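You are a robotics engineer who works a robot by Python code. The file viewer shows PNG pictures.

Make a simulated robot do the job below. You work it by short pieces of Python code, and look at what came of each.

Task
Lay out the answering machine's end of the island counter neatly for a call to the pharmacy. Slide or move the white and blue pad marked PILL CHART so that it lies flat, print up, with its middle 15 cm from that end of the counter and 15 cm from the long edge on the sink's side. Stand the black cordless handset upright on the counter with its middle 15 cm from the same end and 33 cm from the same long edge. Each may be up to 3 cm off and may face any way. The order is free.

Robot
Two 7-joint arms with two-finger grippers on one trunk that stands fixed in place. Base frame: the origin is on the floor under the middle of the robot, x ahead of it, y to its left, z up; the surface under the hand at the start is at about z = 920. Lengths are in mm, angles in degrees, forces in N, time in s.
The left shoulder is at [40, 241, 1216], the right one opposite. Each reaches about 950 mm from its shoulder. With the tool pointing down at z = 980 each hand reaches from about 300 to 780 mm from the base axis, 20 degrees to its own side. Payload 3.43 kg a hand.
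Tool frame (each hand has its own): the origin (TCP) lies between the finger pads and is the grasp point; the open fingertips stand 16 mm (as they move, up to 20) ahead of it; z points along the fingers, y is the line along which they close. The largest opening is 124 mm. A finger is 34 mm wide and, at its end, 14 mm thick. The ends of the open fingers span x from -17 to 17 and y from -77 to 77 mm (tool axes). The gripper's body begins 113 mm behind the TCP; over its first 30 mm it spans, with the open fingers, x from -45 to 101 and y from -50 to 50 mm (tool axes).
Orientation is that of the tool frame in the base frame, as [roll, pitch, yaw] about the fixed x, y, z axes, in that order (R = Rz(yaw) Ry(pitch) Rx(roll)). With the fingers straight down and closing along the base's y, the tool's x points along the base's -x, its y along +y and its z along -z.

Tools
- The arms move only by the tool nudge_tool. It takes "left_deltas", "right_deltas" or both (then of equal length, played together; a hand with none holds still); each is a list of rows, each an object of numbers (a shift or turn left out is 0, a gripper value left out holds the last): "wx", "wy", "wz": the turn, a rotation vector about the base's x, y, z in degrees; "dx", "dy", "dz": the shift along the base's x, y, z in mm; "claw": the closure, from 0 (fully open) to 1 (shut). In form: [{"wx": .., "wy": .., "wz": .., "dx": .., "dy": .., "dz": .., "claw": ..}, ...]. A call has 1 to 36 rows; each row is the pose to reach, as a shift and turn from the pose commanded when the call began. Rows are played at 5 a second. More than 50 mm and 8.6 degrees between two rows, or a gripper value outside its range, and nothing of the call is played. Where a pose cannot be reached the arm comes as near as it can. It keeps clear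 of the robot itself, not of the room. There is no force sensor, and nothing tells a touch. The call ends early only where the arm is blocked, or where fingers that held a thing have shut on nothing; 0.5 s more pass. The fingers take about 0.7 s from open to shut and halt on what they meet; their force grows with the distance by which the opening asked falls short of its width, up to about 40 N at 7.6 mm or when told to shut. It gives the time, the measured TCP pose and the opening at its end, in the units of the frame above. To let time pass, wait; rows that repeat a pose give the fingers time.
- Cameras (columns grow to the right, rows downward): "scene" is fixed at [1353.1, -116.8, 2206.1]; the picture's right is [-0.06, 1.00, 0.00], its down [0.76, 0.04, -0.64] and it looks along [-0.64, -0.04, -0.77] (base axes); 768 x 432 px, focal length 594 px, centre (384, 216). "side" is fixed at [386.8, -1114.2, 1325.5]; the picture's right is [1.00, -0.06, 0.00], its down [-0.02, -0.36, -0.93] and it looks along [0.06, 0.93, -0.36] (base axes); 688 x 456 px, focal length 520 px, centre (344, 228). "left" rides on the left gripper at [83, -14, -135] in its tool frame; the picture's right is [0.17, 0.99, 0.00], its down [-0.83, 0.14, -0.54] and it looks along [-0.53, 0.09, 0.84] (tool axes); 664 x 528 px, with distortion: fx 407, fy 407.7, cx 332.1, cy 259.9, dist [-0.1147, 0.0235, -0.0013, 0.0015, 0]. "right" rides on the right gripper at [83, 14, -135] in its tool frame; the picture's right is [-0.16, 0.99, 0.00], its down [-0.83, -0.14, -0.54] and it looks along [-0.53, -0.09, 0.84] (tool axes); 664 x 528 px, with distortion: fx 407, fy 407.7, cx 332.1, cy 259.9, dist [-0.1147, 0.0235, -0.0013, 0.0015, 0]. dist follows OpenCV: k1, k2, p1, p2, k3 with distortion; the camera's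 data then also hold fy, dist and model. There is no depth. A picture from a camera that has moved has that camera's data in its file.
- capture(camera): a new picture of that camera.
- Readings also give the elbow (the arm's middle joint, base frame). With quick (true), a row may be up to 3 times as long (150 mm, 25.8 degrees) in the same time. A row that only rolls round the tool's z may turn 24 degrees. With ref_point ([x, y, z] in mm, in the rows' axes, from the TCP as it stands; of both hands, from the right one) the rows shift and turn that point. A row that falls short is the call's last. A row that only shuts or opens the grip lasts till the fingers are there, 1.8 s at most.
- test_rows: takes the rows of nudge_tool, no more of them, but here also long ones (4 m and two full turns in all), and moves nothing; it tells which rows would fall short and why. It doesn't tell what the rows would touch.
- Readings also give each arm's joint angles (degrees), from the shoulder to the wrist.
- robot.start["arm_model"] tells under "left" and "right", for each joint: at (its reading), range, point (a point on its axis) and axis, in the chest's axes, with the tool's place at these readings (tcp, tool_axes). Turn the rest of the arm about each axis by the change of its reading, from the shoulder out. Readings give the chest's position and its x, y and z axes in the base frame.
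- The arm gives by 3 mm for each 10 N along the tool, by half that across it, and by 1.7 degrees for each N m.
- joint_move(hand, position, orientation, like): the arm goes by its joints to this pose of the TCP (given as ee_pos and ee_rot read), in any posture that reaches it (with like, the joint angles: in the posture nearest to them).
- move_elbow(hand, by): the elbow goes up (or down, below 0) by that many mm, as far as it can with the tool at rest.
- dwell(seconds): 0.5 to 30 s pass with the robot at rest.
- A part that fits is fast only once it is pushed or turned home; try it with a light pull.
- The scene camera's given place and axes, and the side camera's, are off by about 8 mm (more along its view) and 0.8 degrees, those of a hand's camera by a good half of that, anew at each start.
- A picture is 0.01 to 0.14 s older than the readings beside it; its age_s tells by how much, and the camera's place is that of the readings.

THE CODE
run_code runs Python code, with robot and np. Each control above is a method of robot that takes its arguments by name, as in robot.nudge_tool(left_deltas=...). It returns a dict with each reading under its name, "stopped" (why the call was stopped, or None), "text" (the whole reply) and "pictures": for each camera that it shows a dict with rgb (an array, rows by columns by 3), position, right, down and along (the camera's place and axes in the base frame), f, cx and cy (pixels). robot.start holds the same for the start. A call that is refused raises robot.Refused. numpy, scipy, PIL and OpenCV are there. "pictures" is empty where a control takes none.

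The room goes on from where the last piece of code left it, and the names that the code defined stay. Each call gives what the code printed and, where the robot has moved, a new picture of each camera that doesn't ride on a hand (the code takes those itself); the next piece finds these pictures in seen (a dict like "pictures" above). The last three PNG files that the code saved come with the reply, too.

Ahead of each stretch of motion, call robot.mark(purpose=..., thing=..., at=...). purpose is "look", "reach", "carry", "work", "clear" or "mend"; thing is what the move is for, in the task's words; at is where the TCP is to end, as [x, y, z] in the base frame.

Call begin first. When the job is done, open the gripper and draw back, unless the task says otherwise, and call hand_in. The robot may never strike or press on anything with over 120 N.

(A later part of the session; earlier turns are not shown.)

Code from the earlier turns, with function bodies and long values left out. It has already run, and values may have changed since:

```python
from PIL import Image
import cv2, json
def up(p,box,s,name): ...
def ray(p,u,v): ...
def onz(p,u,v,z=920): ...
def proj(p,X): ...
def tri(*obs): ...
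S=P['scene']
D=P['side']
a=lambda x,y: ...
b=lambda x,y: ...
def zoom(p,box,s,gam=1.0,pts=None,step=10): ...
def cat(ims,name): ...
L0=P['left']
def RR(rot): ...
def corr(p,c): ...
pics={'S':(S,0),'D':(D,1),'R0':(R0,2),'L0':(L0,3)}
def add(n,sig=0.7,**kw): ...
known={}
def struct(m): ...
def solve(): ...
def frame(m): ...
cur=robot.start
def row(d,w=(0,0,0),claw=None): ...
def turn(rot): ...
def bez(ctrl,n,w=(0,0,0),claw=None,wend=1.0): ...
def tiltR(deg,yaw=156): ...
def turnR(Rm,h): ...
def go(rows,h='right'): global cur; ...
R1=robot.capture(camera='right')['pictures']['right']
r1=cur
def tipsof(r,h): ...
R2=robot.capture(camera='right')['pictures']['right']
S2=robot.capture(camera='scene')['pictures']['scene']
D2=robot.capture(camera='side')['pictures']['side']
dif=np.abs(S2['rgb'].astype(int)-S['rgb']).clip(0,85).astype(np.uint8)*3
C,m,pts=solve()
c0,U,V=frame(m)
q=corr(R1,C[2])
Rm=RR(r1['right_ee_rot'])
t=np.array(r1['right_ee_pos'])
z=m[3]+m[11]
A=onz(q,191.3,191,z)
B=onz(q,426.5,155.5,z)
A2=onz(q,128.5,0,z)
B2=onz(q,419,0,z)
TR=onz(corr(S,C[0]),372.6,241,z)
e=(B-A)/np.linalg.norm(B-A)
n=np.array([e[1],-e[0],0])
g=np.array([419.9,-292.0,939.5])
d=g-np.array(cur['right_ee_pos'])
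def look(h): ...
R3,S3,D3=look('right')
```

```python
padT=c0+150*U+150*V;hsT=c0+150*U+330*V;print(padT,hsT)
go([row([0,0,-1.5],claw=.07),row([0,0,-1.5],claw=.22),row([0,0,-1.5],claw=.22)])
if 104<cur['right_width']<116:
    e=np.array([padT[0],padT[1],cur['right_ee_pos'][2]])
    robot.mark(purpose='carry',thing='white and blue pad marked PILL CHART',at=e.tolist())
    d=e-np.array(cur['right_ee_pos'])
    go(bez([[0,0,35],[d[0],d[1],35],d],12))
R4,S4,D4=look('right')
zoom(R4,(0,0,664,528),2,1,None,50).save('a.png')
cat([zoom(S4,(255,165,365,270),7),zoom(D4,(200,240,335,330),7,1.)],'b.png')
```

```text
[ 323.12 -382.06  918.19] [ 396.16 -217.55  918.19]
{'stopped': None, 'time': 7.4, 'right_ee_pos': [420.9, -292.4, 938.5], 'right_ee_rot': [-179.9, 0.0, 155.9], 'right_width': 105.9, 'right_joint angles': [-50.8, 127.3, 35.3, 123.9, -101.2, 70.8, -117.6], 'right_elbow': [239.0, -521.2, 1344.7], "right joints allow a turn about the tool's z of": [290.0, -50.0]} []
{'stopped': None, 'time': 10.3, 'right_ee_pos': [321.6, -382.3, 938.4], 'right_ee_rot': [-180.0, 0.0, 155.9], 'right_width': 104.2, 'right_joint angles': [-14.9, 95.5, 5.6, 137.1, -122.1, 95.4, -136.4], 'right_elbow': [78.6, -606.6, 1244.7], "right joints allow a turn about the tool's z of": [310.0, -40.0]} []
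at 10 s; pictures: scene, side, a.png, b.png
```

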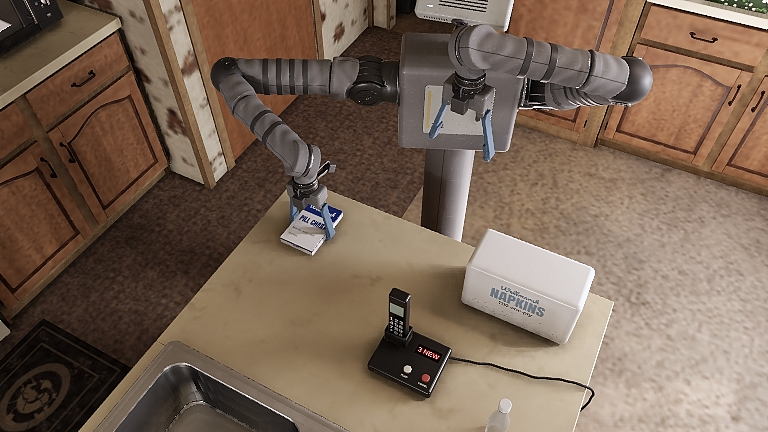

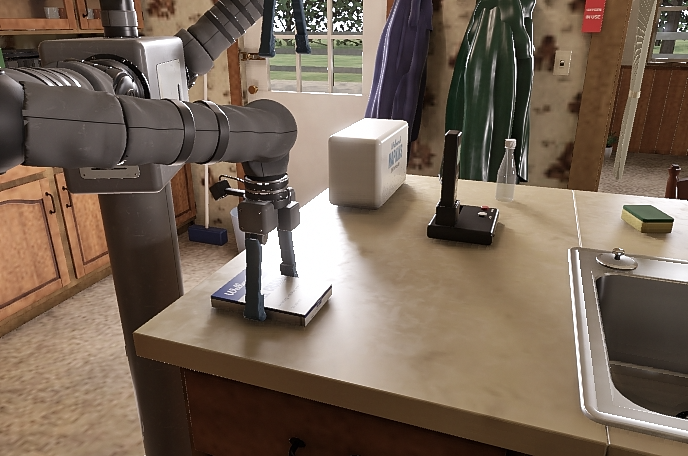

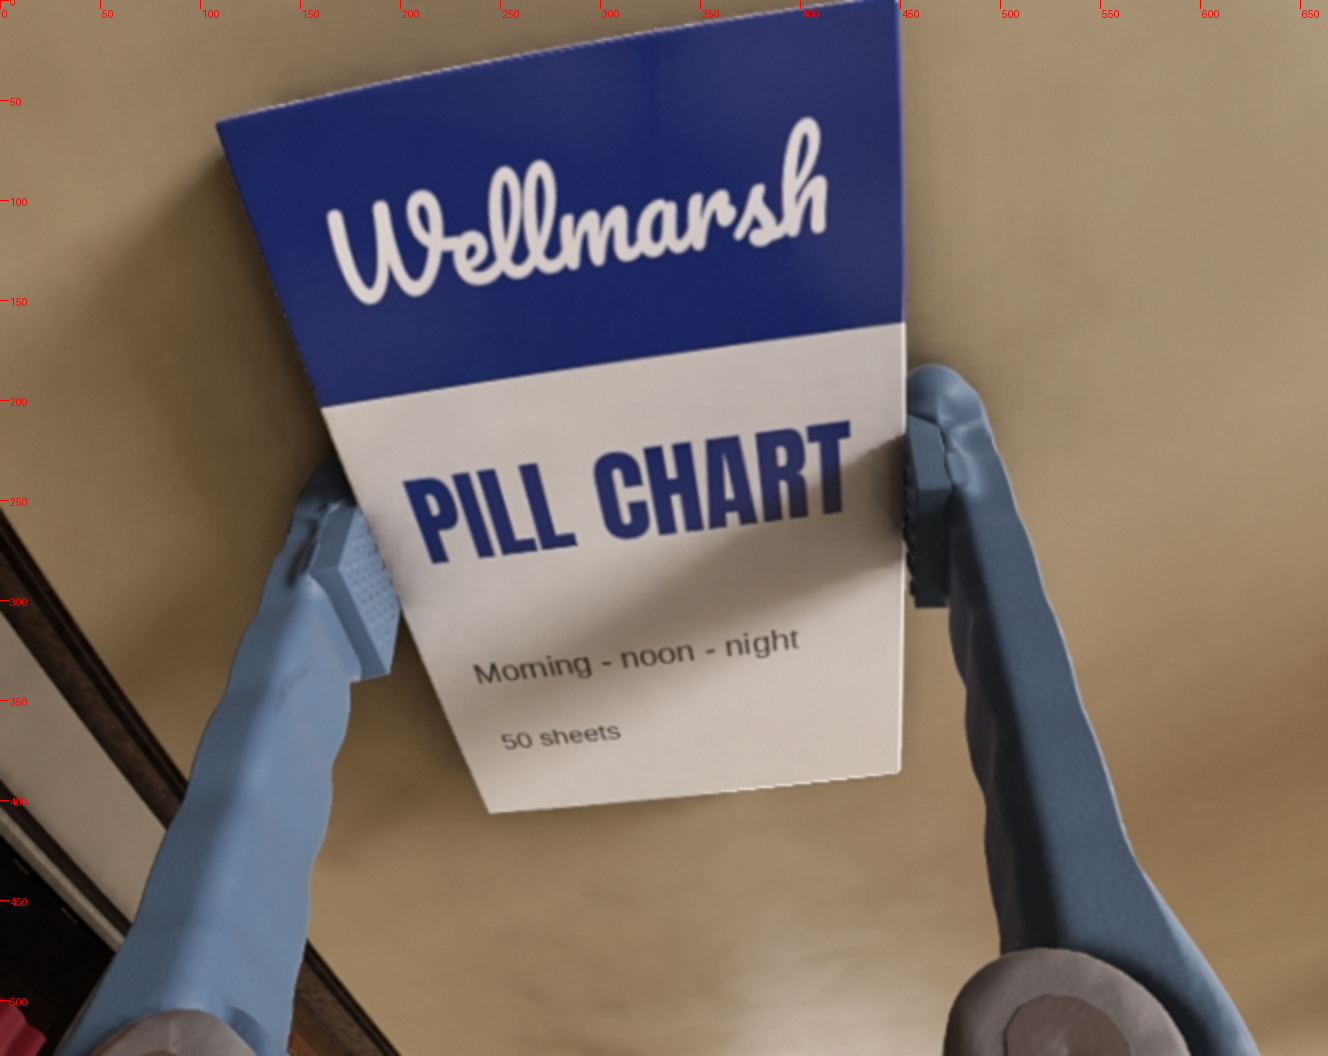

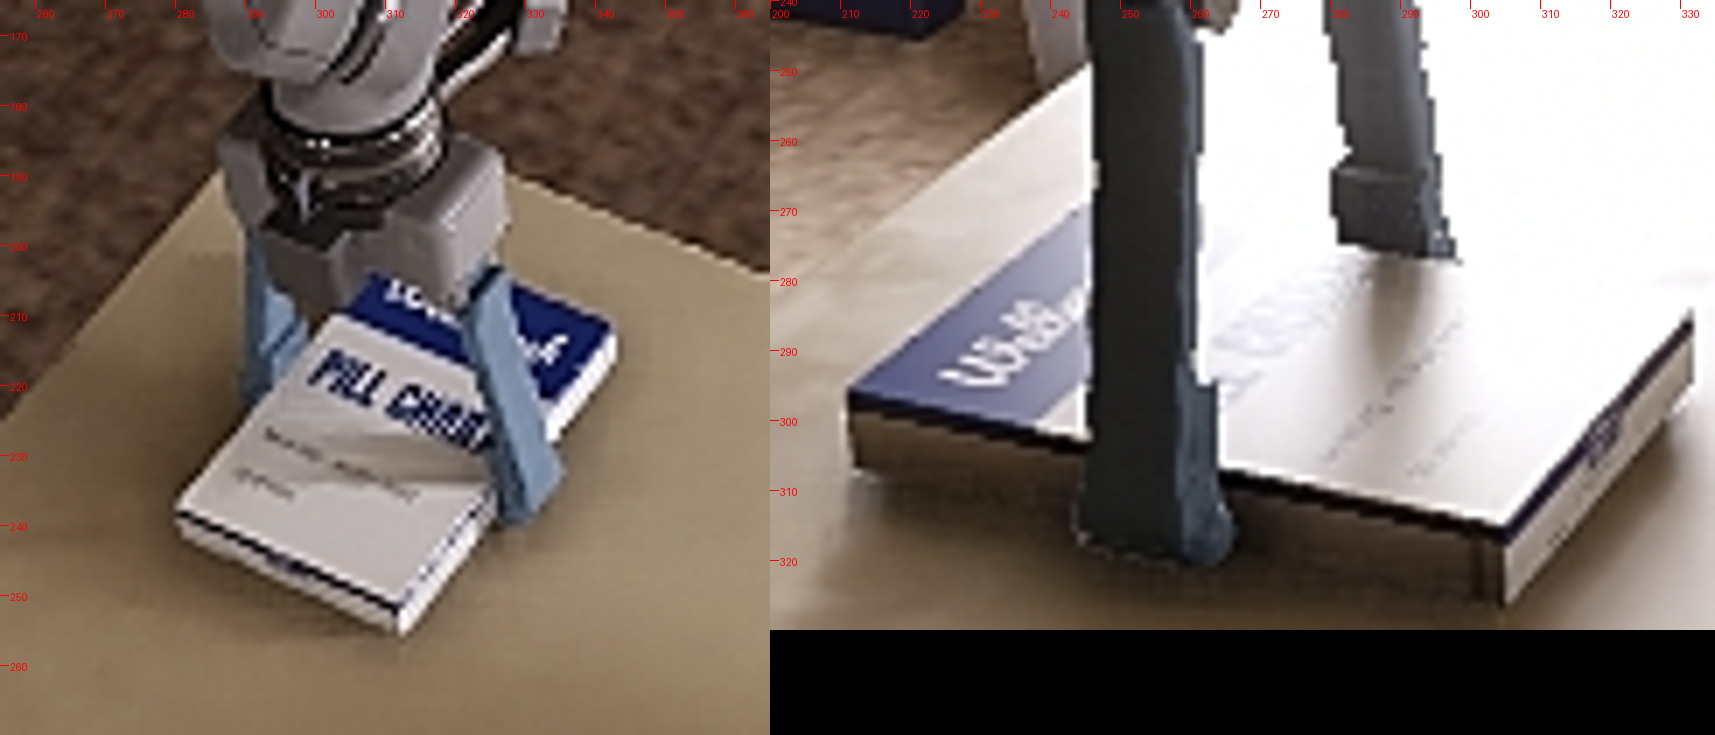

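```python
e=np.array([290,-520,1150.]);d=e-np.array(cur['right_ee_pos'])
rows=[row([0,0,0],claw=0)]+bez([[0,0,130],d],11)
tr=robot.test_rows(right_deltas=rows)['text'];print(tr)
assert 'every row' in tr
robot.mark(purpose='clear',thing='white and blue pad marked PILL CHART',at=e.tolist())
go(rows)
Rg=tiltR(30);zt=Rg[:,2]
g=np.array([660.3,-128.3,1092]);d=g-85*zt-np.array(cur['left_ee_pos'])
rows=bez([d-70*zt,d],14,turnR(Rg,'left'),claw=lambda e:.3*e)
tr=robot.test_rows(left_deltas=rows)['text'];print(tr)
assert 'every row' in tr
robot.mark(purpose='reach',thing='black cordless handset',at=g.tolist())
l5=go(rows,'left')
L5,S5,D5=look('left')
HP=np.array([pts[k] for k in ['hBL','hBR','hFL','hFR','cBL','cBR','cBLb','dTL','dTR','dBL','dBR','red','white']])
zoom(L5,(0,0,664,528),2,.7,proj(corr(L5,C[3]),HP),50).save('a.png')
TT=tipsof(cur,'left')
cat([zoom(S5,(360,230,460,400),6,.7),zoom(D5,(380,50,510,250),5,.7)],'b.png')
```

```text
right hand would fall short: row 10, 11, 12 (row 10: joint 7 at its end (1 is at the shoulder); short by 7.0 mm and 0.0 degrees; another posture of the arm reaches the last pose)
Traceback (most recent call last):
  File "code13", line 5, in <module>
    assert 'every row' in tr
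           ^^^^^^^^^^^^^^^^^
AssertionError
at 10 s; pictures: scene, side
```

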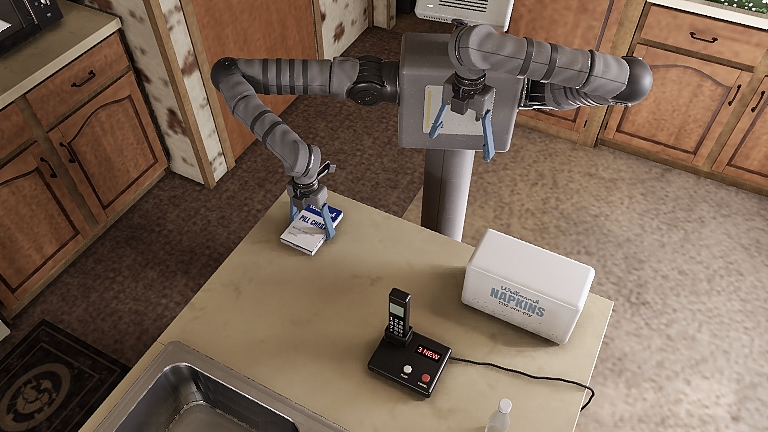

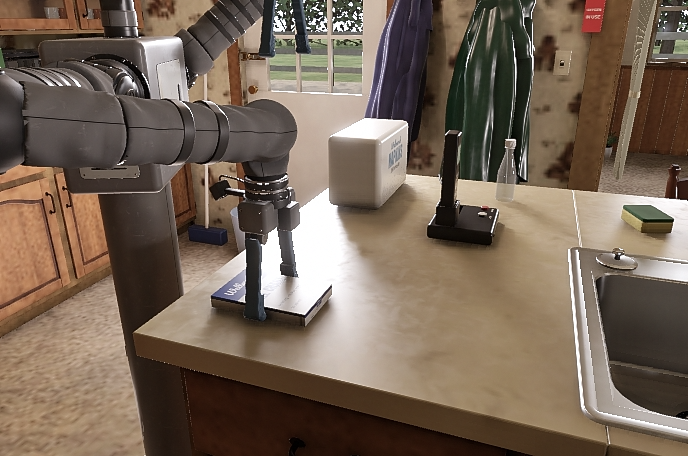

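```python
e=np.array([265,-470,1170.]);d=e-np.array(cur['right_ee_pos'])
rows=bez([[0,0,130],d],11)
for r in rows: r['wz']=-22*max(0,(r['dz']-45)/(d[2]-45))
rows=[row([0,0,0],claw=0)]+rows
tr=robot.test_rows(right_deltas=rows)['text'];print(tr)
assert 'every row' in tr
robot.mark(purpose='clear',thing='white and blue pad marked PILL CHART',at=e.tolist())
go(rows)
Rg=tiltR(30);zt=Rg[:,2]
g=np.array([660.3,-128.3,1092]);d=g-85*zt-np.array(cur['left_ee_pos'])
rows=bez([d-70*zt,d],14,turnR(Rg,'left'),claw=lambda e:.3*e)
tr=robot.test_rows(left_deltas=rows)['text'];print(tr)
R5,S5,D5=look('right')
zoom(R5,(0,0,664,528),2,1,None,50).save('a.png')
```

```text
every row is in reach
{'stopped': None, 'time': 13.7, 'right_ee_pos': [265.7, -467.6, 1169.6], 'right_ee_rot': [-179.9, 0.1, 133.8], 'right_width': 124.0, 'right_joint angles': [39.5, 121.7, -20.0, 125.5, -95.1, 115.1, -151.6], 'right_elbow': [-55.4, -559.0, 1380.7], "right joints allow a turn about the tool's z of": [340.0, -20.0]} []
every row is in reach
at 14 s; pictures: scene, side, a.png
```

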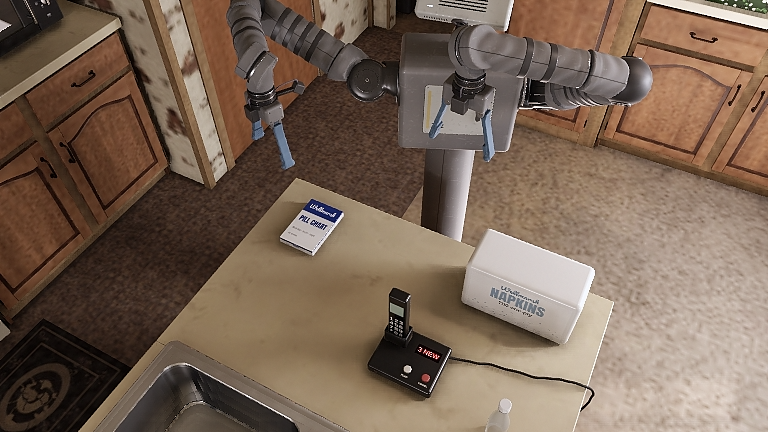

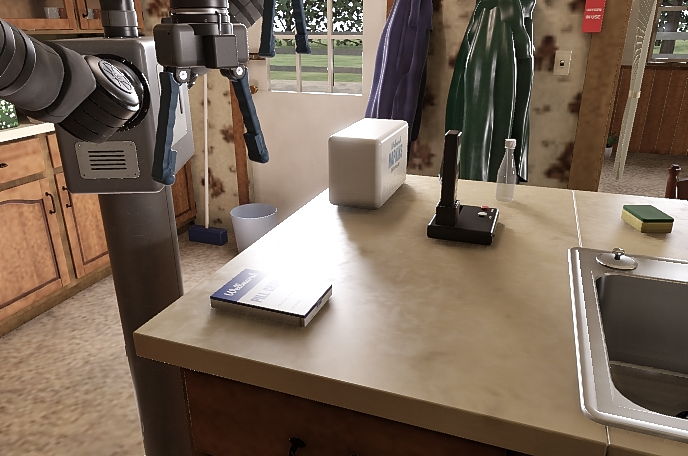

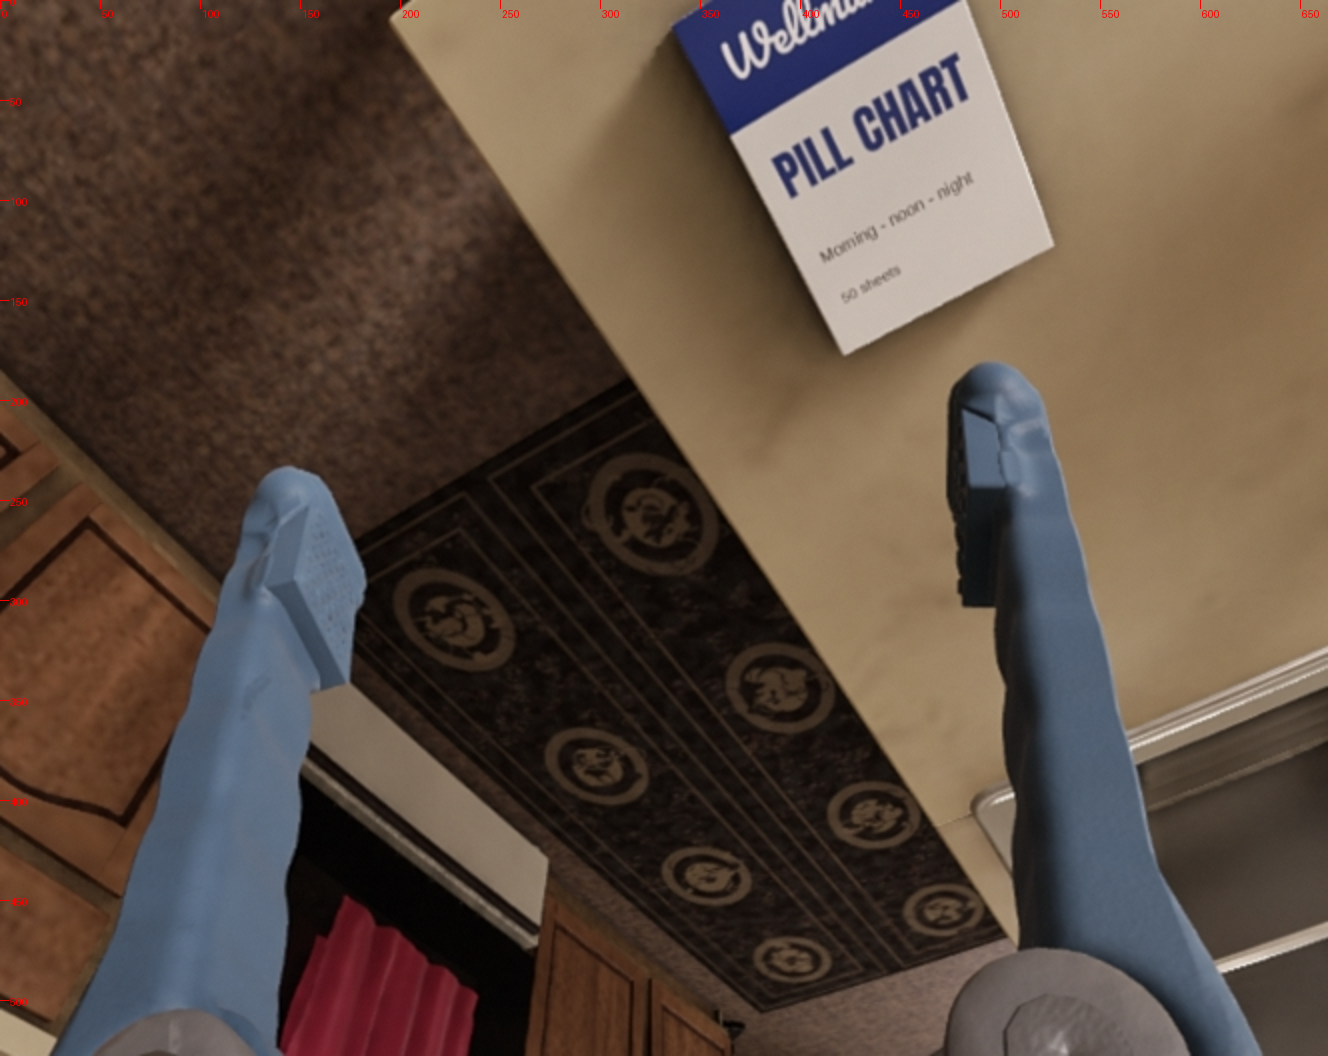

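```python
q=corr(R5,C[2])
uv=lambda X:np.array([(X-c0)@U,(X-c0)@V])
print('corner',uv(onz(q,194.5,9.5,918.5)),'pad',uv((onz(q,336,14,938.5)+onz(q,527,122.5,938.5))/2))
robot.mark(purpose='reach',thing='black cordless handset',at=g.tolist())
l6=go(rows,'left')
L6,S6,D6=look('left')
HP=np.array([pts[k] for k in ['hBL','hBR','hFL','hFR','cBL','cBR','cBLb','dTL','dTR','dBL','dBR','red','white']])
zoom(L6,(0,0,664,528),2,.7,proj(corr(L6,C[3]),HP),50).save('a.png')
cat([zoom(S6,(360,230,460,400),6,.7),zoom(D6,(380,50,510,250),5,.7)],'b.png')
```

```text
corner [-0.37  1.55] pad [146.38 150.52]
{'stopped': None, 'time': 16.9, 'left_ee_pos': [621.9, -109.7, 1164.4], 'left_ee_rot': [179.9, 29.8, 155.9], 'left_width': 87.0, 'left_joint angles': [110.1, 5.8, -91.5, 78.3, -119.8, 89.5, -155.3], 'left_elbow': [383.5, 245.0, 1340.6], "left joints allow a turn about the tool's z of": [20.0, -350.0]} []
at 17 s; pictures: scene, side, a.png, b.png
```

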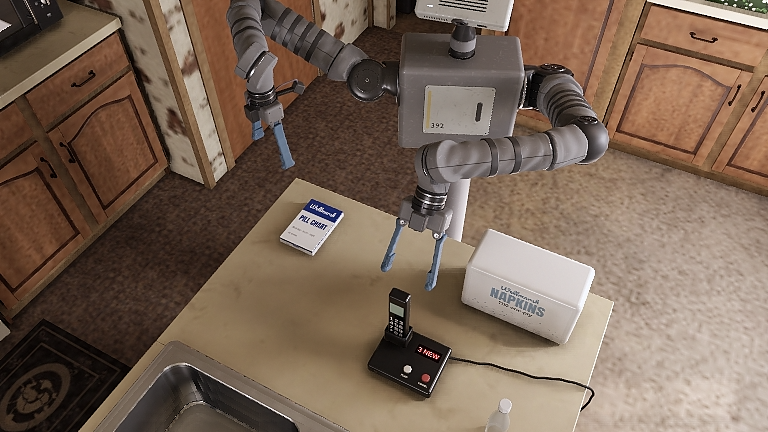

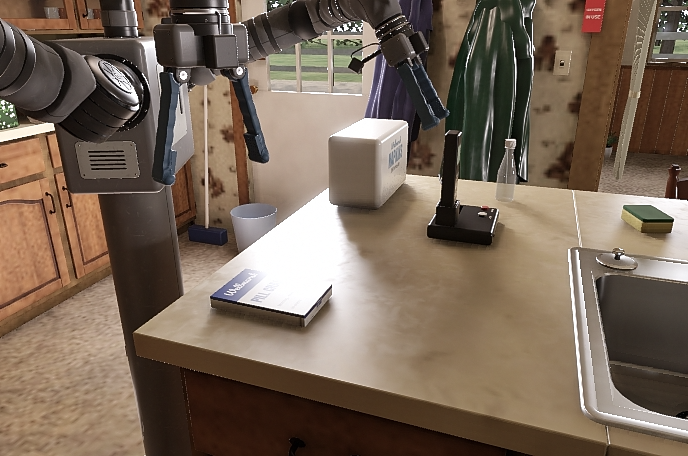

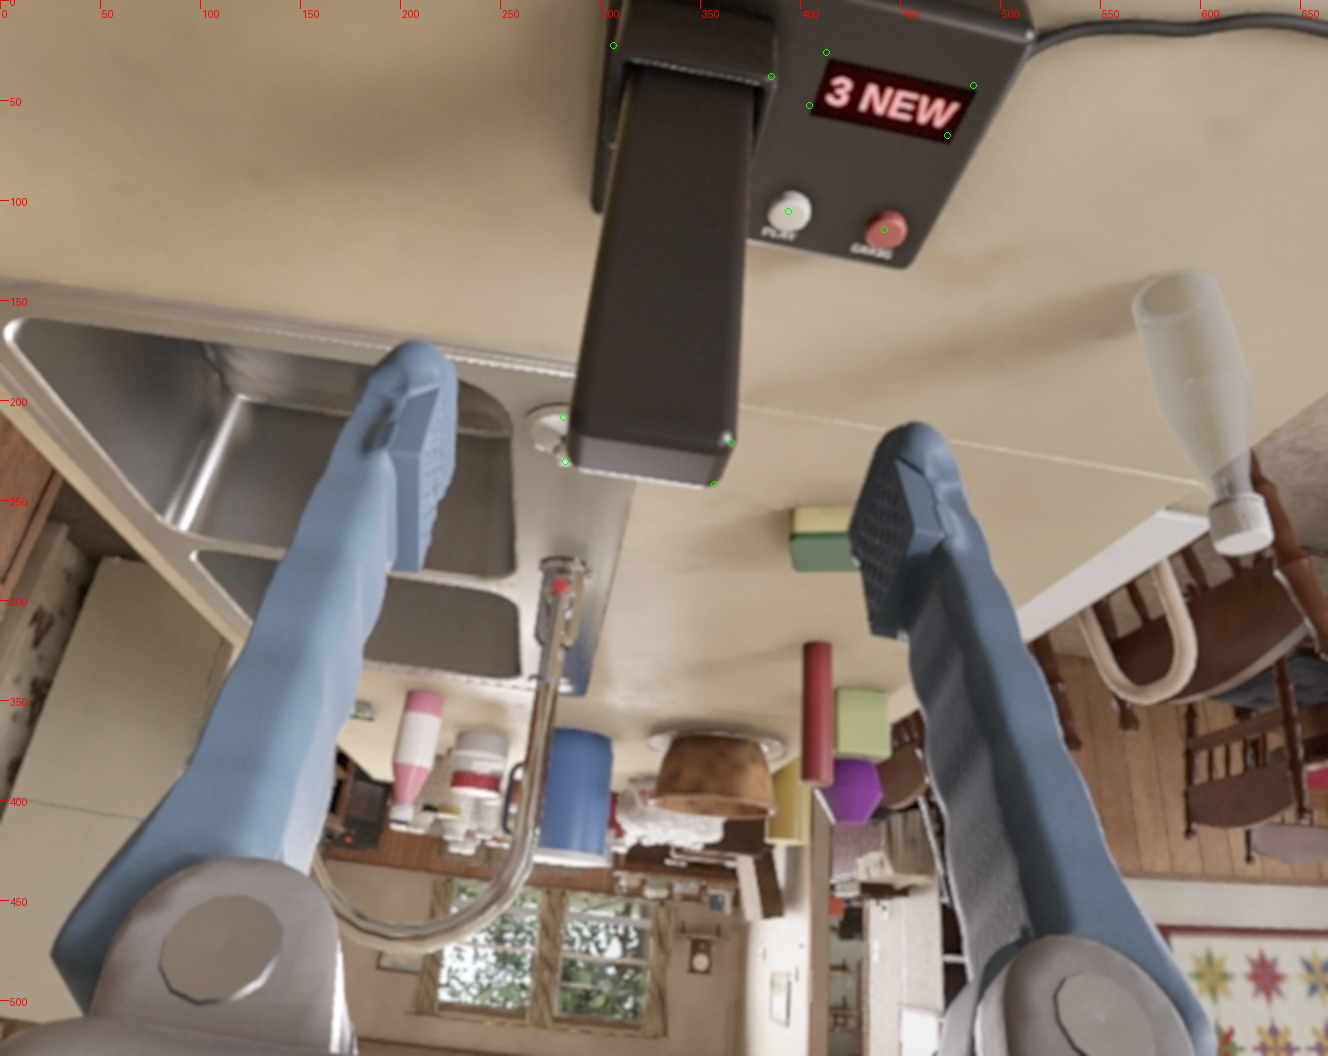

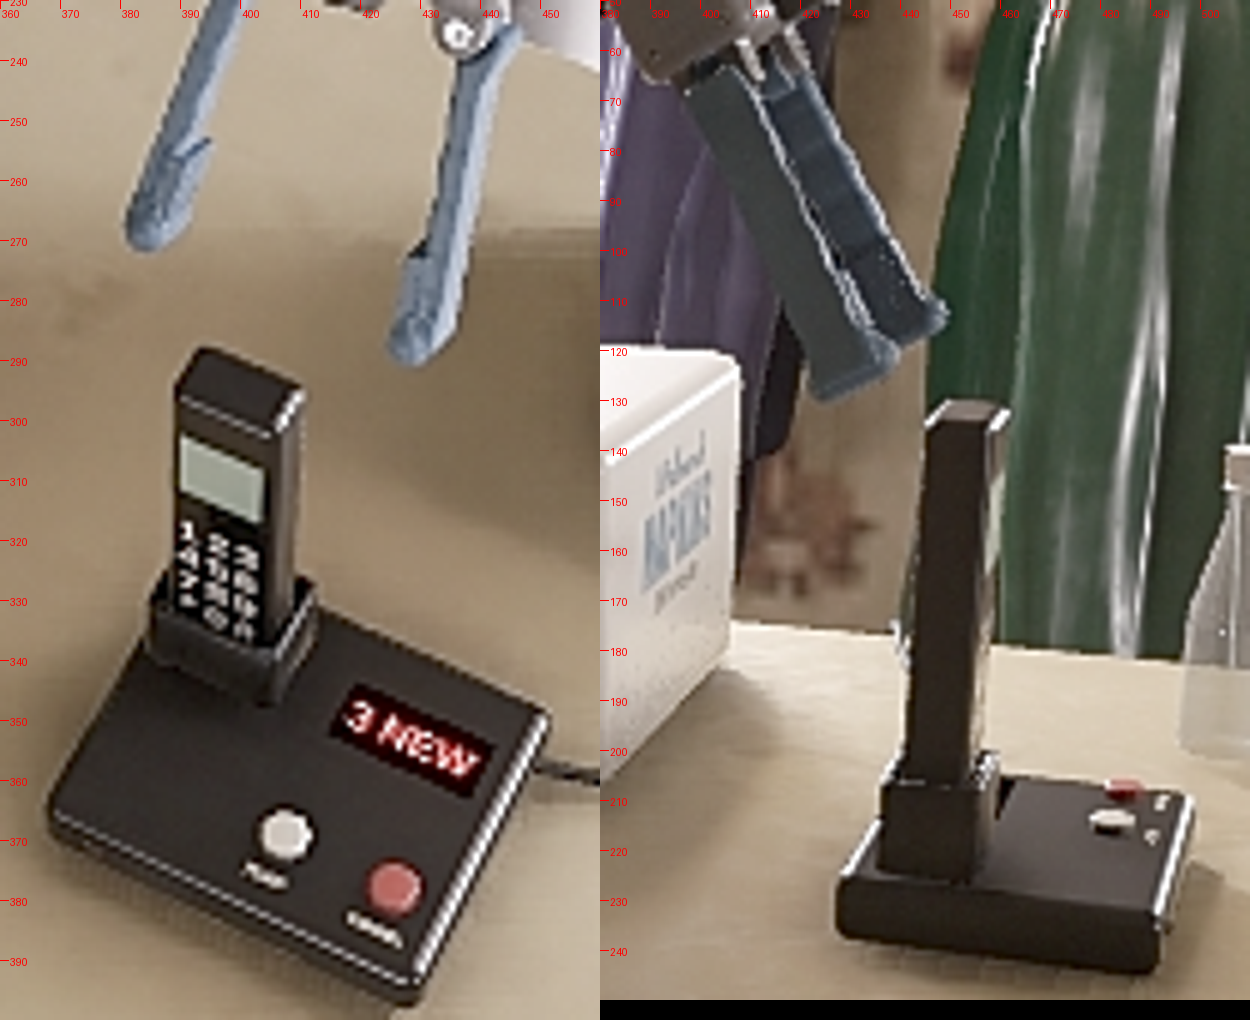

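```python
q=corr(L6,C[3]);Rm=RR(l6['left_ee_rot']);t=np.array(l6['left_ee_pos'])
for l,r in [((210.7,285.5),(436,317)),((209,227),(458,264)),((219.5,194),(448,231))]:
    o,d1=ray(q,*l);o,d2=ray(q,*r);o=Rm.T@(o-t);d1=Rm.T@d1;d2=Rm.T@d2
    s=np.linalg.lstsq(np.c_[-d1,d2],[0,88,0],rcond=None)[0]
    print(o+s[0]*d1,o+s[1]*d2)
X,er=tri((q,324.5,229),(corr(S,C[0]),399.6,295),(corr(D,C[1]),453.5,132.3),(corr(L0,C[3]),323.8,429));print(X,er,Rm.T@(X-t))
gr=L6['rgb'].astype(float).mean(2)
def onpl(p,u,v,X,n):
    o,d=ray(p,u,v);return o+d*((X-o)@n)/(d@n)
for y in (125,140,160,175,195):
    ln=gr[y];xs=np.where(ln[275:385]<85)[0]+275
    A=onpl(q,xs.min(),y+.5,X-11*U,U);B=onpl(q,xs.max()+1,y+.5,X-11*U,U)
    print(y,xs.min(),xs.max(),(A+B)/2,(B-A)@V,Rm.T@((A+B)/2-t))
print(Rm.T@(g-t))
```

```text
[-17.98 -42.5  -14.54] [-18.11  45.5  -14.64]
[  7.89 -43.01 -16.  ] [  8.06  44.99 -15.9 ]
[ 12.16 -43.71   1.63] [11.87 44.29  1.49]
[ 660.6 -127.8 1131.5] [1.4, 0.8, 0.6, 0.5] [-20.72  -0.81  49.78]
125 299 372 [ 650.85 -122.65 1069.24] 42.15726524988023 [19.77 -0.17 98.34]
140 296 371 [ 650.78 -122.81 1080.99] 42.15571242536914 [13.93 -0.33 88.14]
160 293 370 [ 650.83 -122.7  1095.63] 41.84438313664653 [ 6.65 -0.18 75.44]
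175 290 369 [ 650.76 -122.85 1106.03] 41.88505143512268 [ 1.49 -0.34 66.42]
195 286 368 [ 650.71 -122.98 1119.1 ] 42.13444579736919 [-5.01 -0.45 55.07]
[-1.03 -1.45 84.02]
at 17 s; pictures: none, as the robot has not moved
```

```python
g=np.array([660.6,-128.2,1092])
robot.mark(purpose='reach',thing='black cordless handset',at=g.tolist())
d=g-np.array(cur['left_ee_pos'])
l7=go(bez([d],7,claw=lambda e:.3+.12*e)+[row(d,claw=.6),row(d,claw=.78),row(d,claw=.78)],'left')
L7,S7,D7=look('left')
zoom(L7,(0,0,664,528),2,.7,None,50).save('a.png')
cat([zoom(S7,(360,230,460,400),6,.7),zoom(D7,(380,50,510,250),5,.7)],'b.png')
```

```text
{'stopped': None, 'time': 19.9, 'left_ee_pos': [660.6, -129.3, 1093.5], 'left_ee_rot': [-180.0, 30.0, 156.0], 'left_width': 44.1, 'left_joint angles': [102.2, 1.4, -93.5, 70.3, -123.3, 83.2, -155.6], 'left_elbow': [402.5, 220.7, 1293.1], "left joints allow a turn about the tool's z of": [20.0, -350.0]} []
at 20 s; pictures: scene, side, a.png, b.png
```

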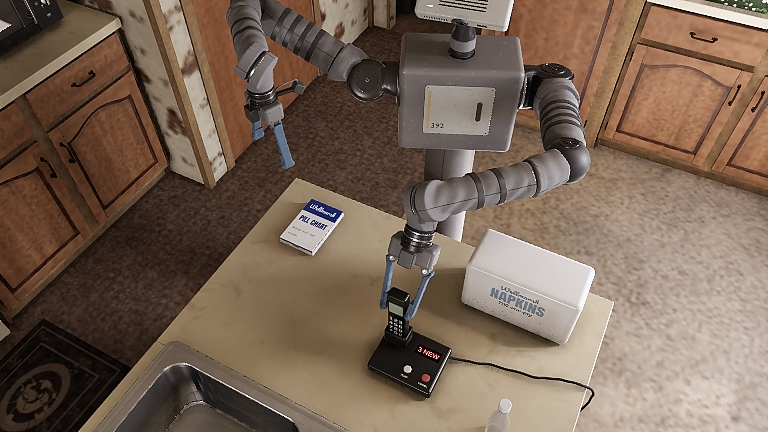

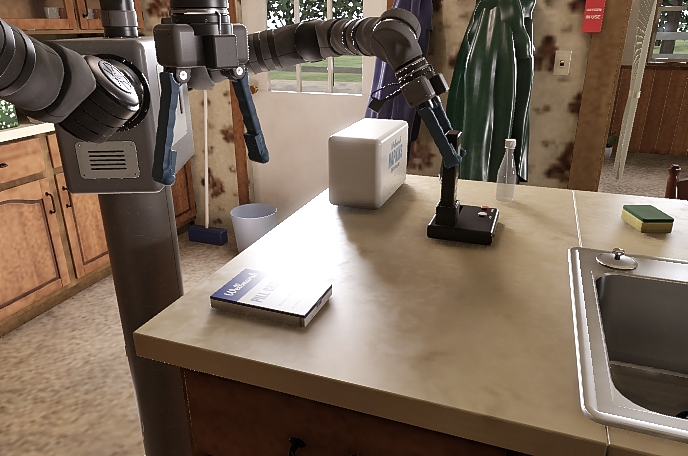

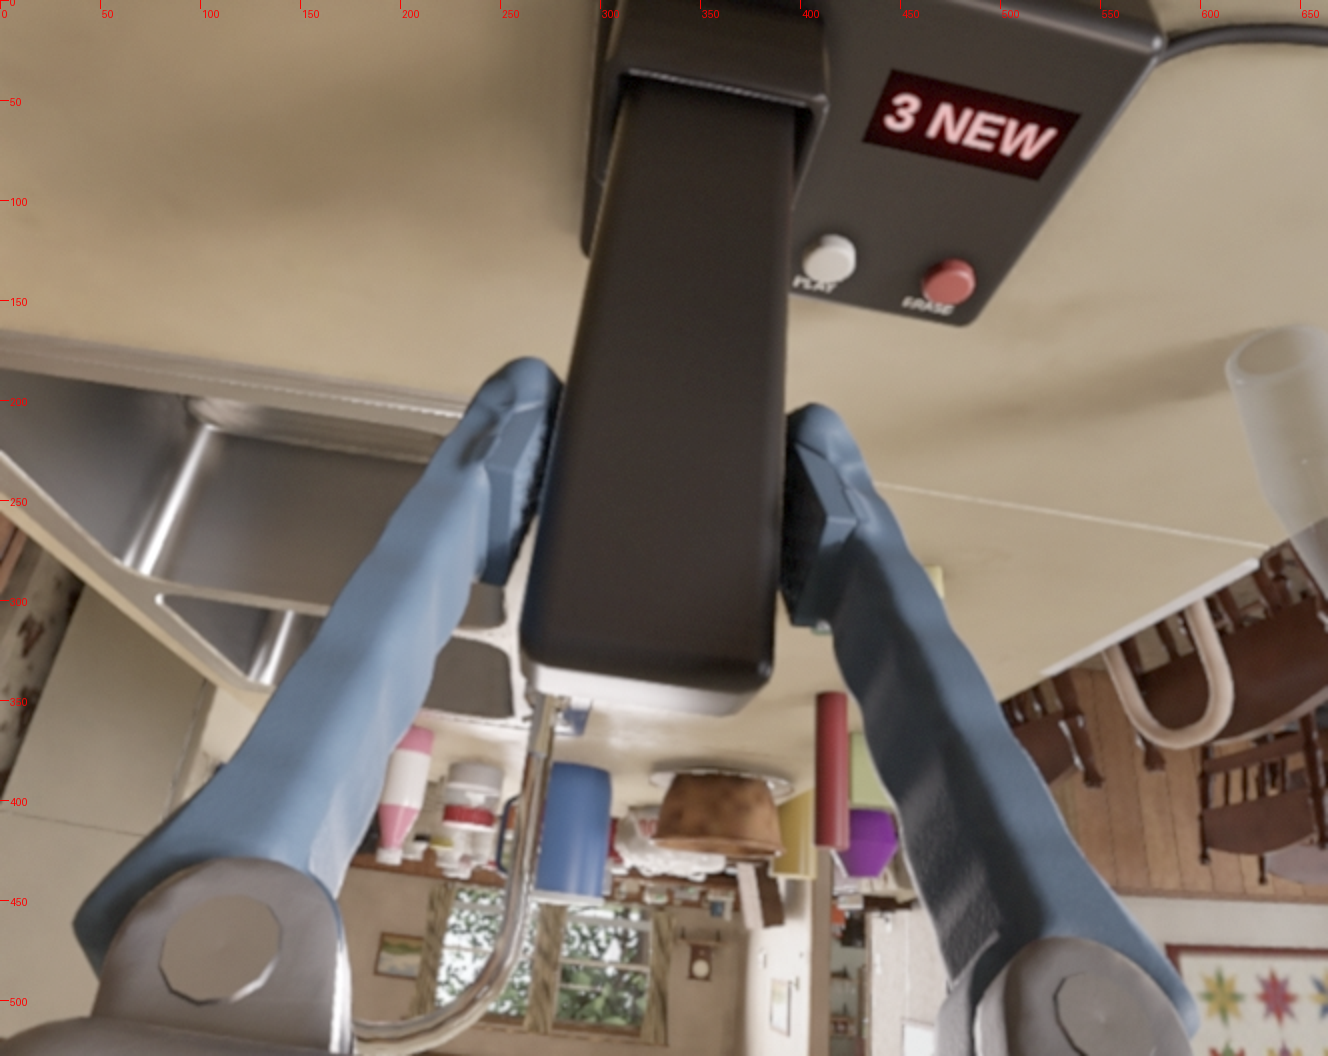

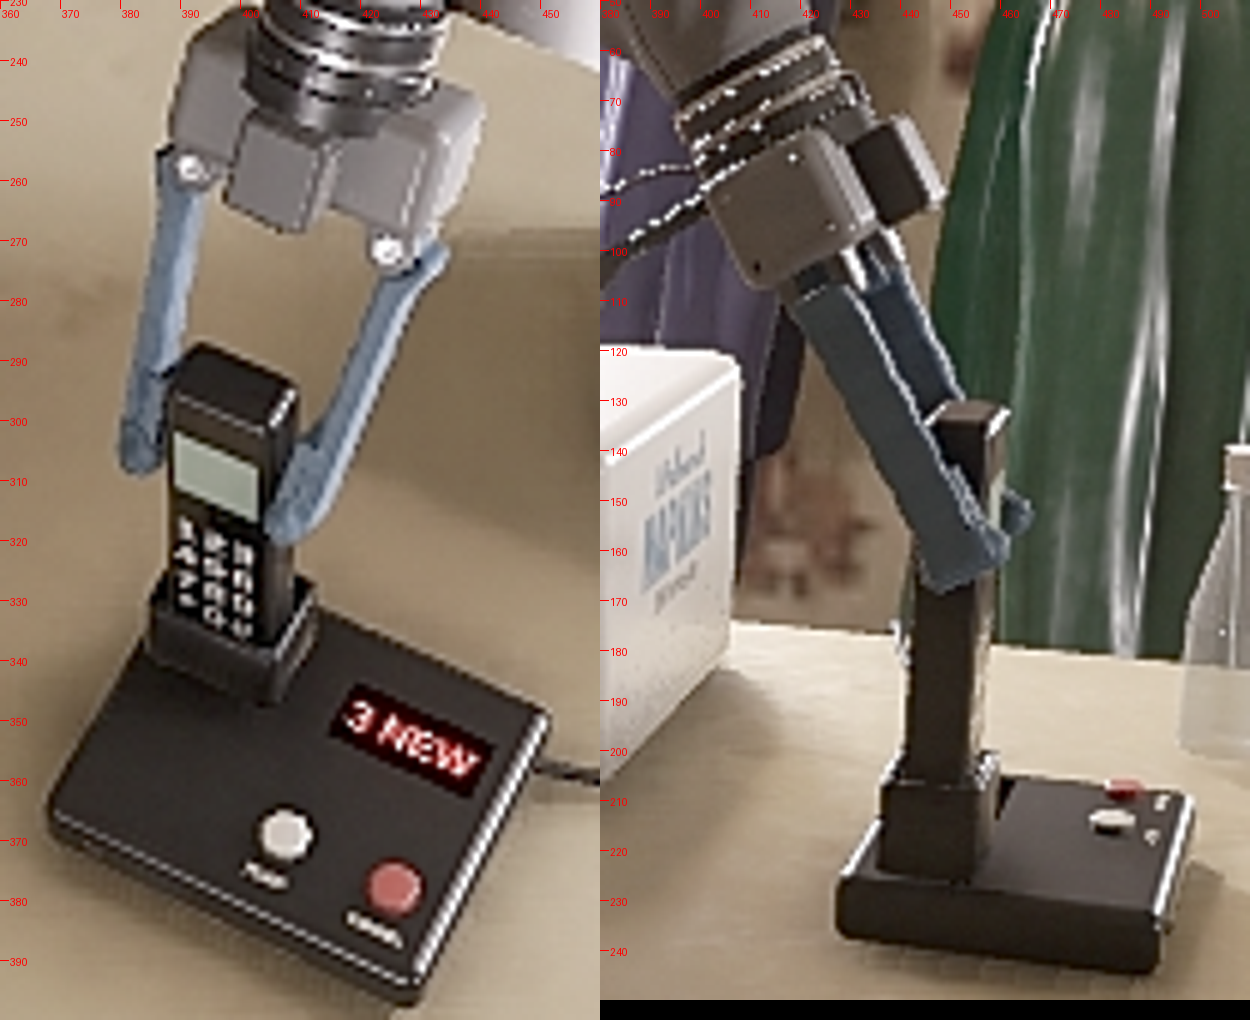

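```python
robot.mark(purpose='carry',thing='black cordless handset',at=[hsT[0],hsT[1],1064])
l8=go(bez([[0,0.7,72]],8),'left')
L8,S8,D8=look('left')
zoom(L8,(0,0,664,528),2,.7,None,50).save('a.png')
cat([zoom(S8,(360,230,460,400),6,.6),zoom(D8,(400,85,510,250),7,.6)],'b.png')
```

```text
{'stopped': None, 'time': 22.1, 'left_ee_pos': [661.0, -128.3, 1164.9], 'left_ee_rot': [-180.0, 30.0, 156.0], 'left_width': 44.1, 'left_joint angles': [108.7, 0.1, -91.9, 65.4, -118.2, 87.8, -161.9], 'left_elbow': [387.0, 212.0, 1330.7], "left joints allow a turn about the tool's z of": [10.0, -350.0]} []
at 22 s; pictures: scene, side, a.png, b.png
```

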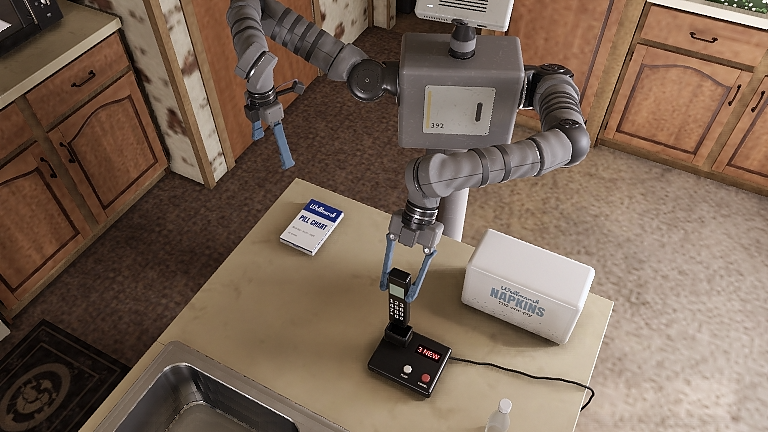

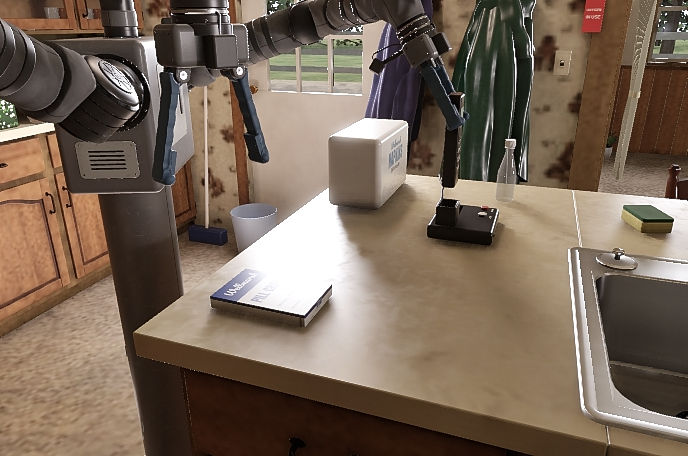

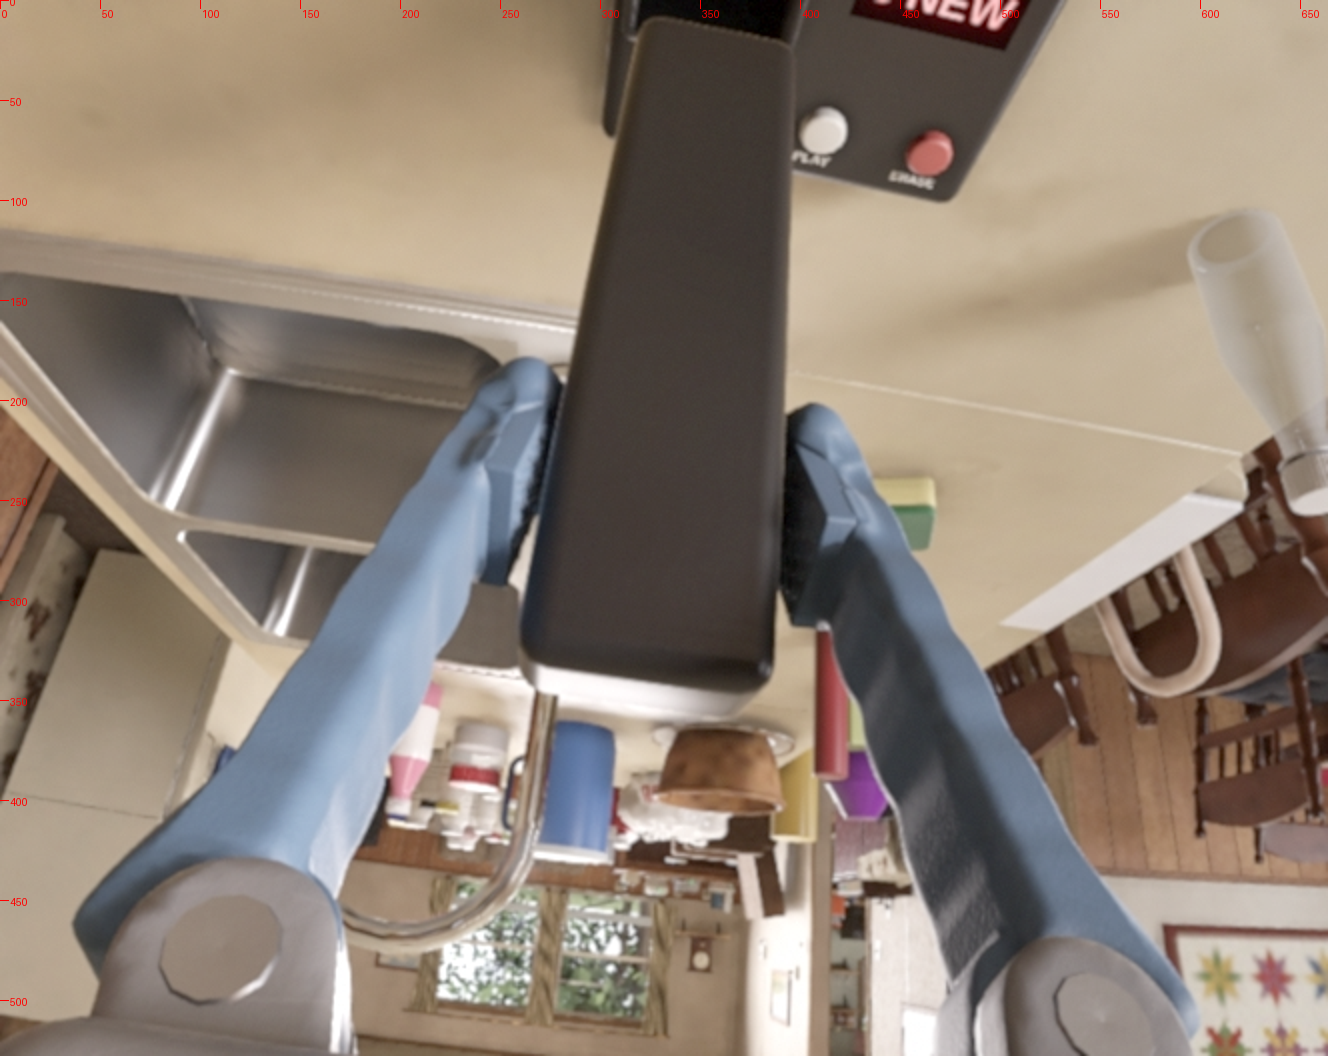

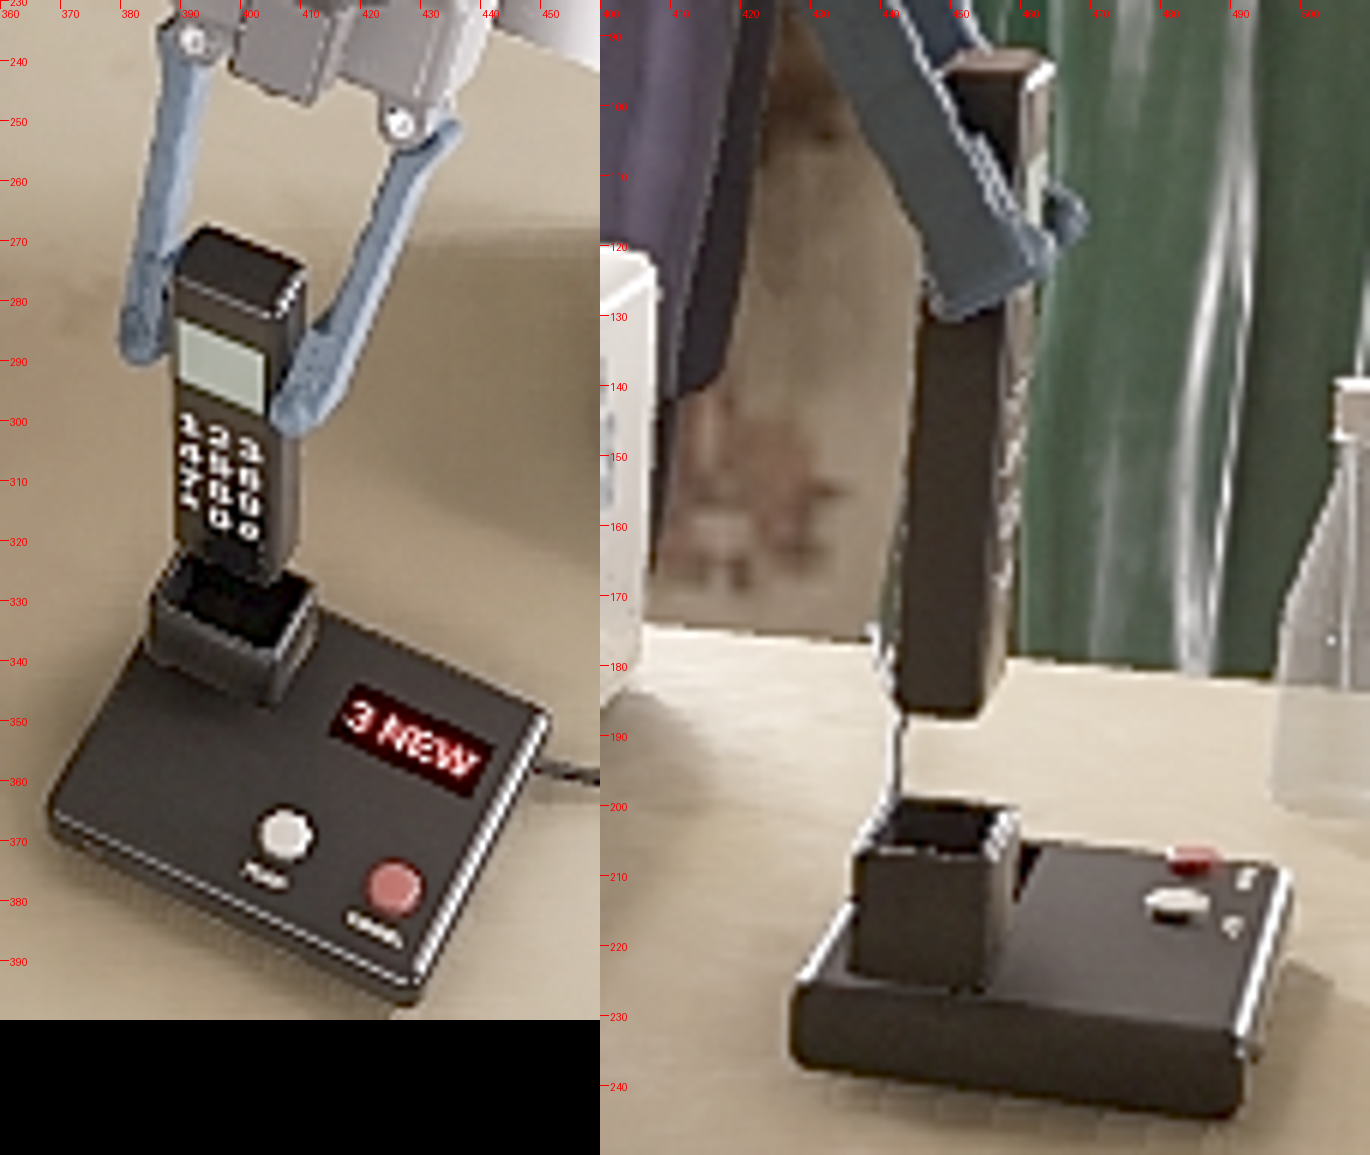

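```python
t=np.array(l8['left_ee_pos']);Dq=corr(D,C[1]);Sq=corr(S,C[0]);q=corr(L8,C[3])
loc=lambda X,t:np.array([(X-t)@U,(X-t)@V,X[2]-t[2]])
for n,(u,v) in dict(bot=(448.3,187.5),botL=(442,185),botR=(455,185),topL=(449,96),topR=(461.7,96.5),midL=(445.5,135)).items():
    print(n,loc(onpl(Dq,u,v,t-21*V,V),t))
for n,(u,v) in dict(bot=(359,13.5),botL=(319,17),botR=(397,30),topL=(260,315),topR=(387,329)).items():
    print(n,loc(onpl(q,u,v,t-10*U,U),t))
b0=pts['cBLb']
print('base top',onpl(Dq,445,225,b0,V))
e=np.array([hsT[0],hsT[1],1078]);d=e-t
rows=bez([[d[0]*.5,d[1]*.5,0],[d[0],d[1],-10],d],15)
print(robot.test_rows(left_deltas=rows+[row(d+[0,0,-20]),row(d+[0,0,-20]-70*zt),row(np.array([350,-120,1230])-t)])['text'])
```

```text
bot [  -0.04  -21.   -138.56]
botL [ -12.7   -21.   -134.72]
botR [  12.57  -21.   -132.16]
topL [-10.94 -21.    36.84]
topR [ 12.28 -21.    36.89]
midL [-12.5 -21.  -35.7]
bot [ -10.      0.31 -143.25]
botL [ -10.    -20.94 -132.49]
botR [ -10.     21.99 -134.79]
topL [-10.   -22.42  34.96]
topR [-10.    20.1   33.85]
base top [ 649.68 -153.25  949.54]
every row is in reach
at 22 s; pictures: scene, side
```

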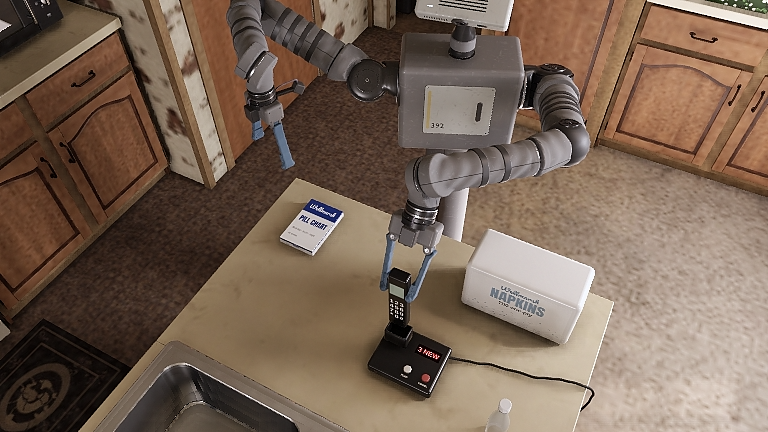

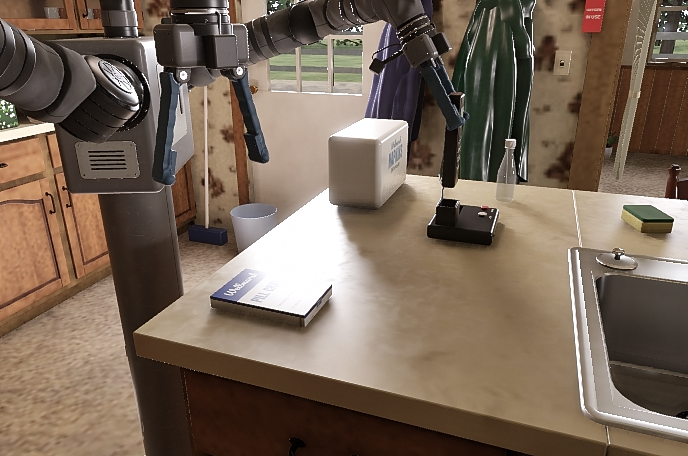

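```python
e=np.array([hsT[0],hsT[1],1067]);d=e-t
robot.mark(purpose='carry',thing='black cordless handset',at=[hsT[0],hsT[1],1058])
l9=go(bez([[d[0]*.5,d[1]*.5,0],[d[0],d[1],-10],d],16),'left')
L9,S9,D9=look('left');R9=robot.capture(camera='right')['pictures']['right']
t=np.array(l9['left_ee_pos'])
foot=np.array([[t[0],t[1],919]+i*12*U+j*22*V for i in(-1,1) for j in(-1,1)])
zoom(L9,(0,0,664,528),2,.7,None,50).save('a.png')
cat([zoom(S9,(325,170,425,280),7,.6,proj(Sq,foot)),zoom(D9,(265,130,345,270),7,.6,proj(Dq,foot))],'b.png')
zoom(R9,(0,0,664,528),2,.7,None,50).save('c.png')
```

```text
{'stopped': None, 'time': 25.7, 'left_ee_pos': [395.9, -217.2, 1066.8], 'left_ee_rot': [-180.0, 30.0, 156.0], 'left_width': 44.1, 'left_joint angles': [109.1, -9.6, -93.1, 104.0, -132.4, 95.5, -115.7], 'left_elbow': [377.5, 146.9, 1330.1], "left joints allow a turn about the tool's z of": [70.0, -310.0]} []
at 26 s; pictures: scene, side, a.png, b.png, c.png
```

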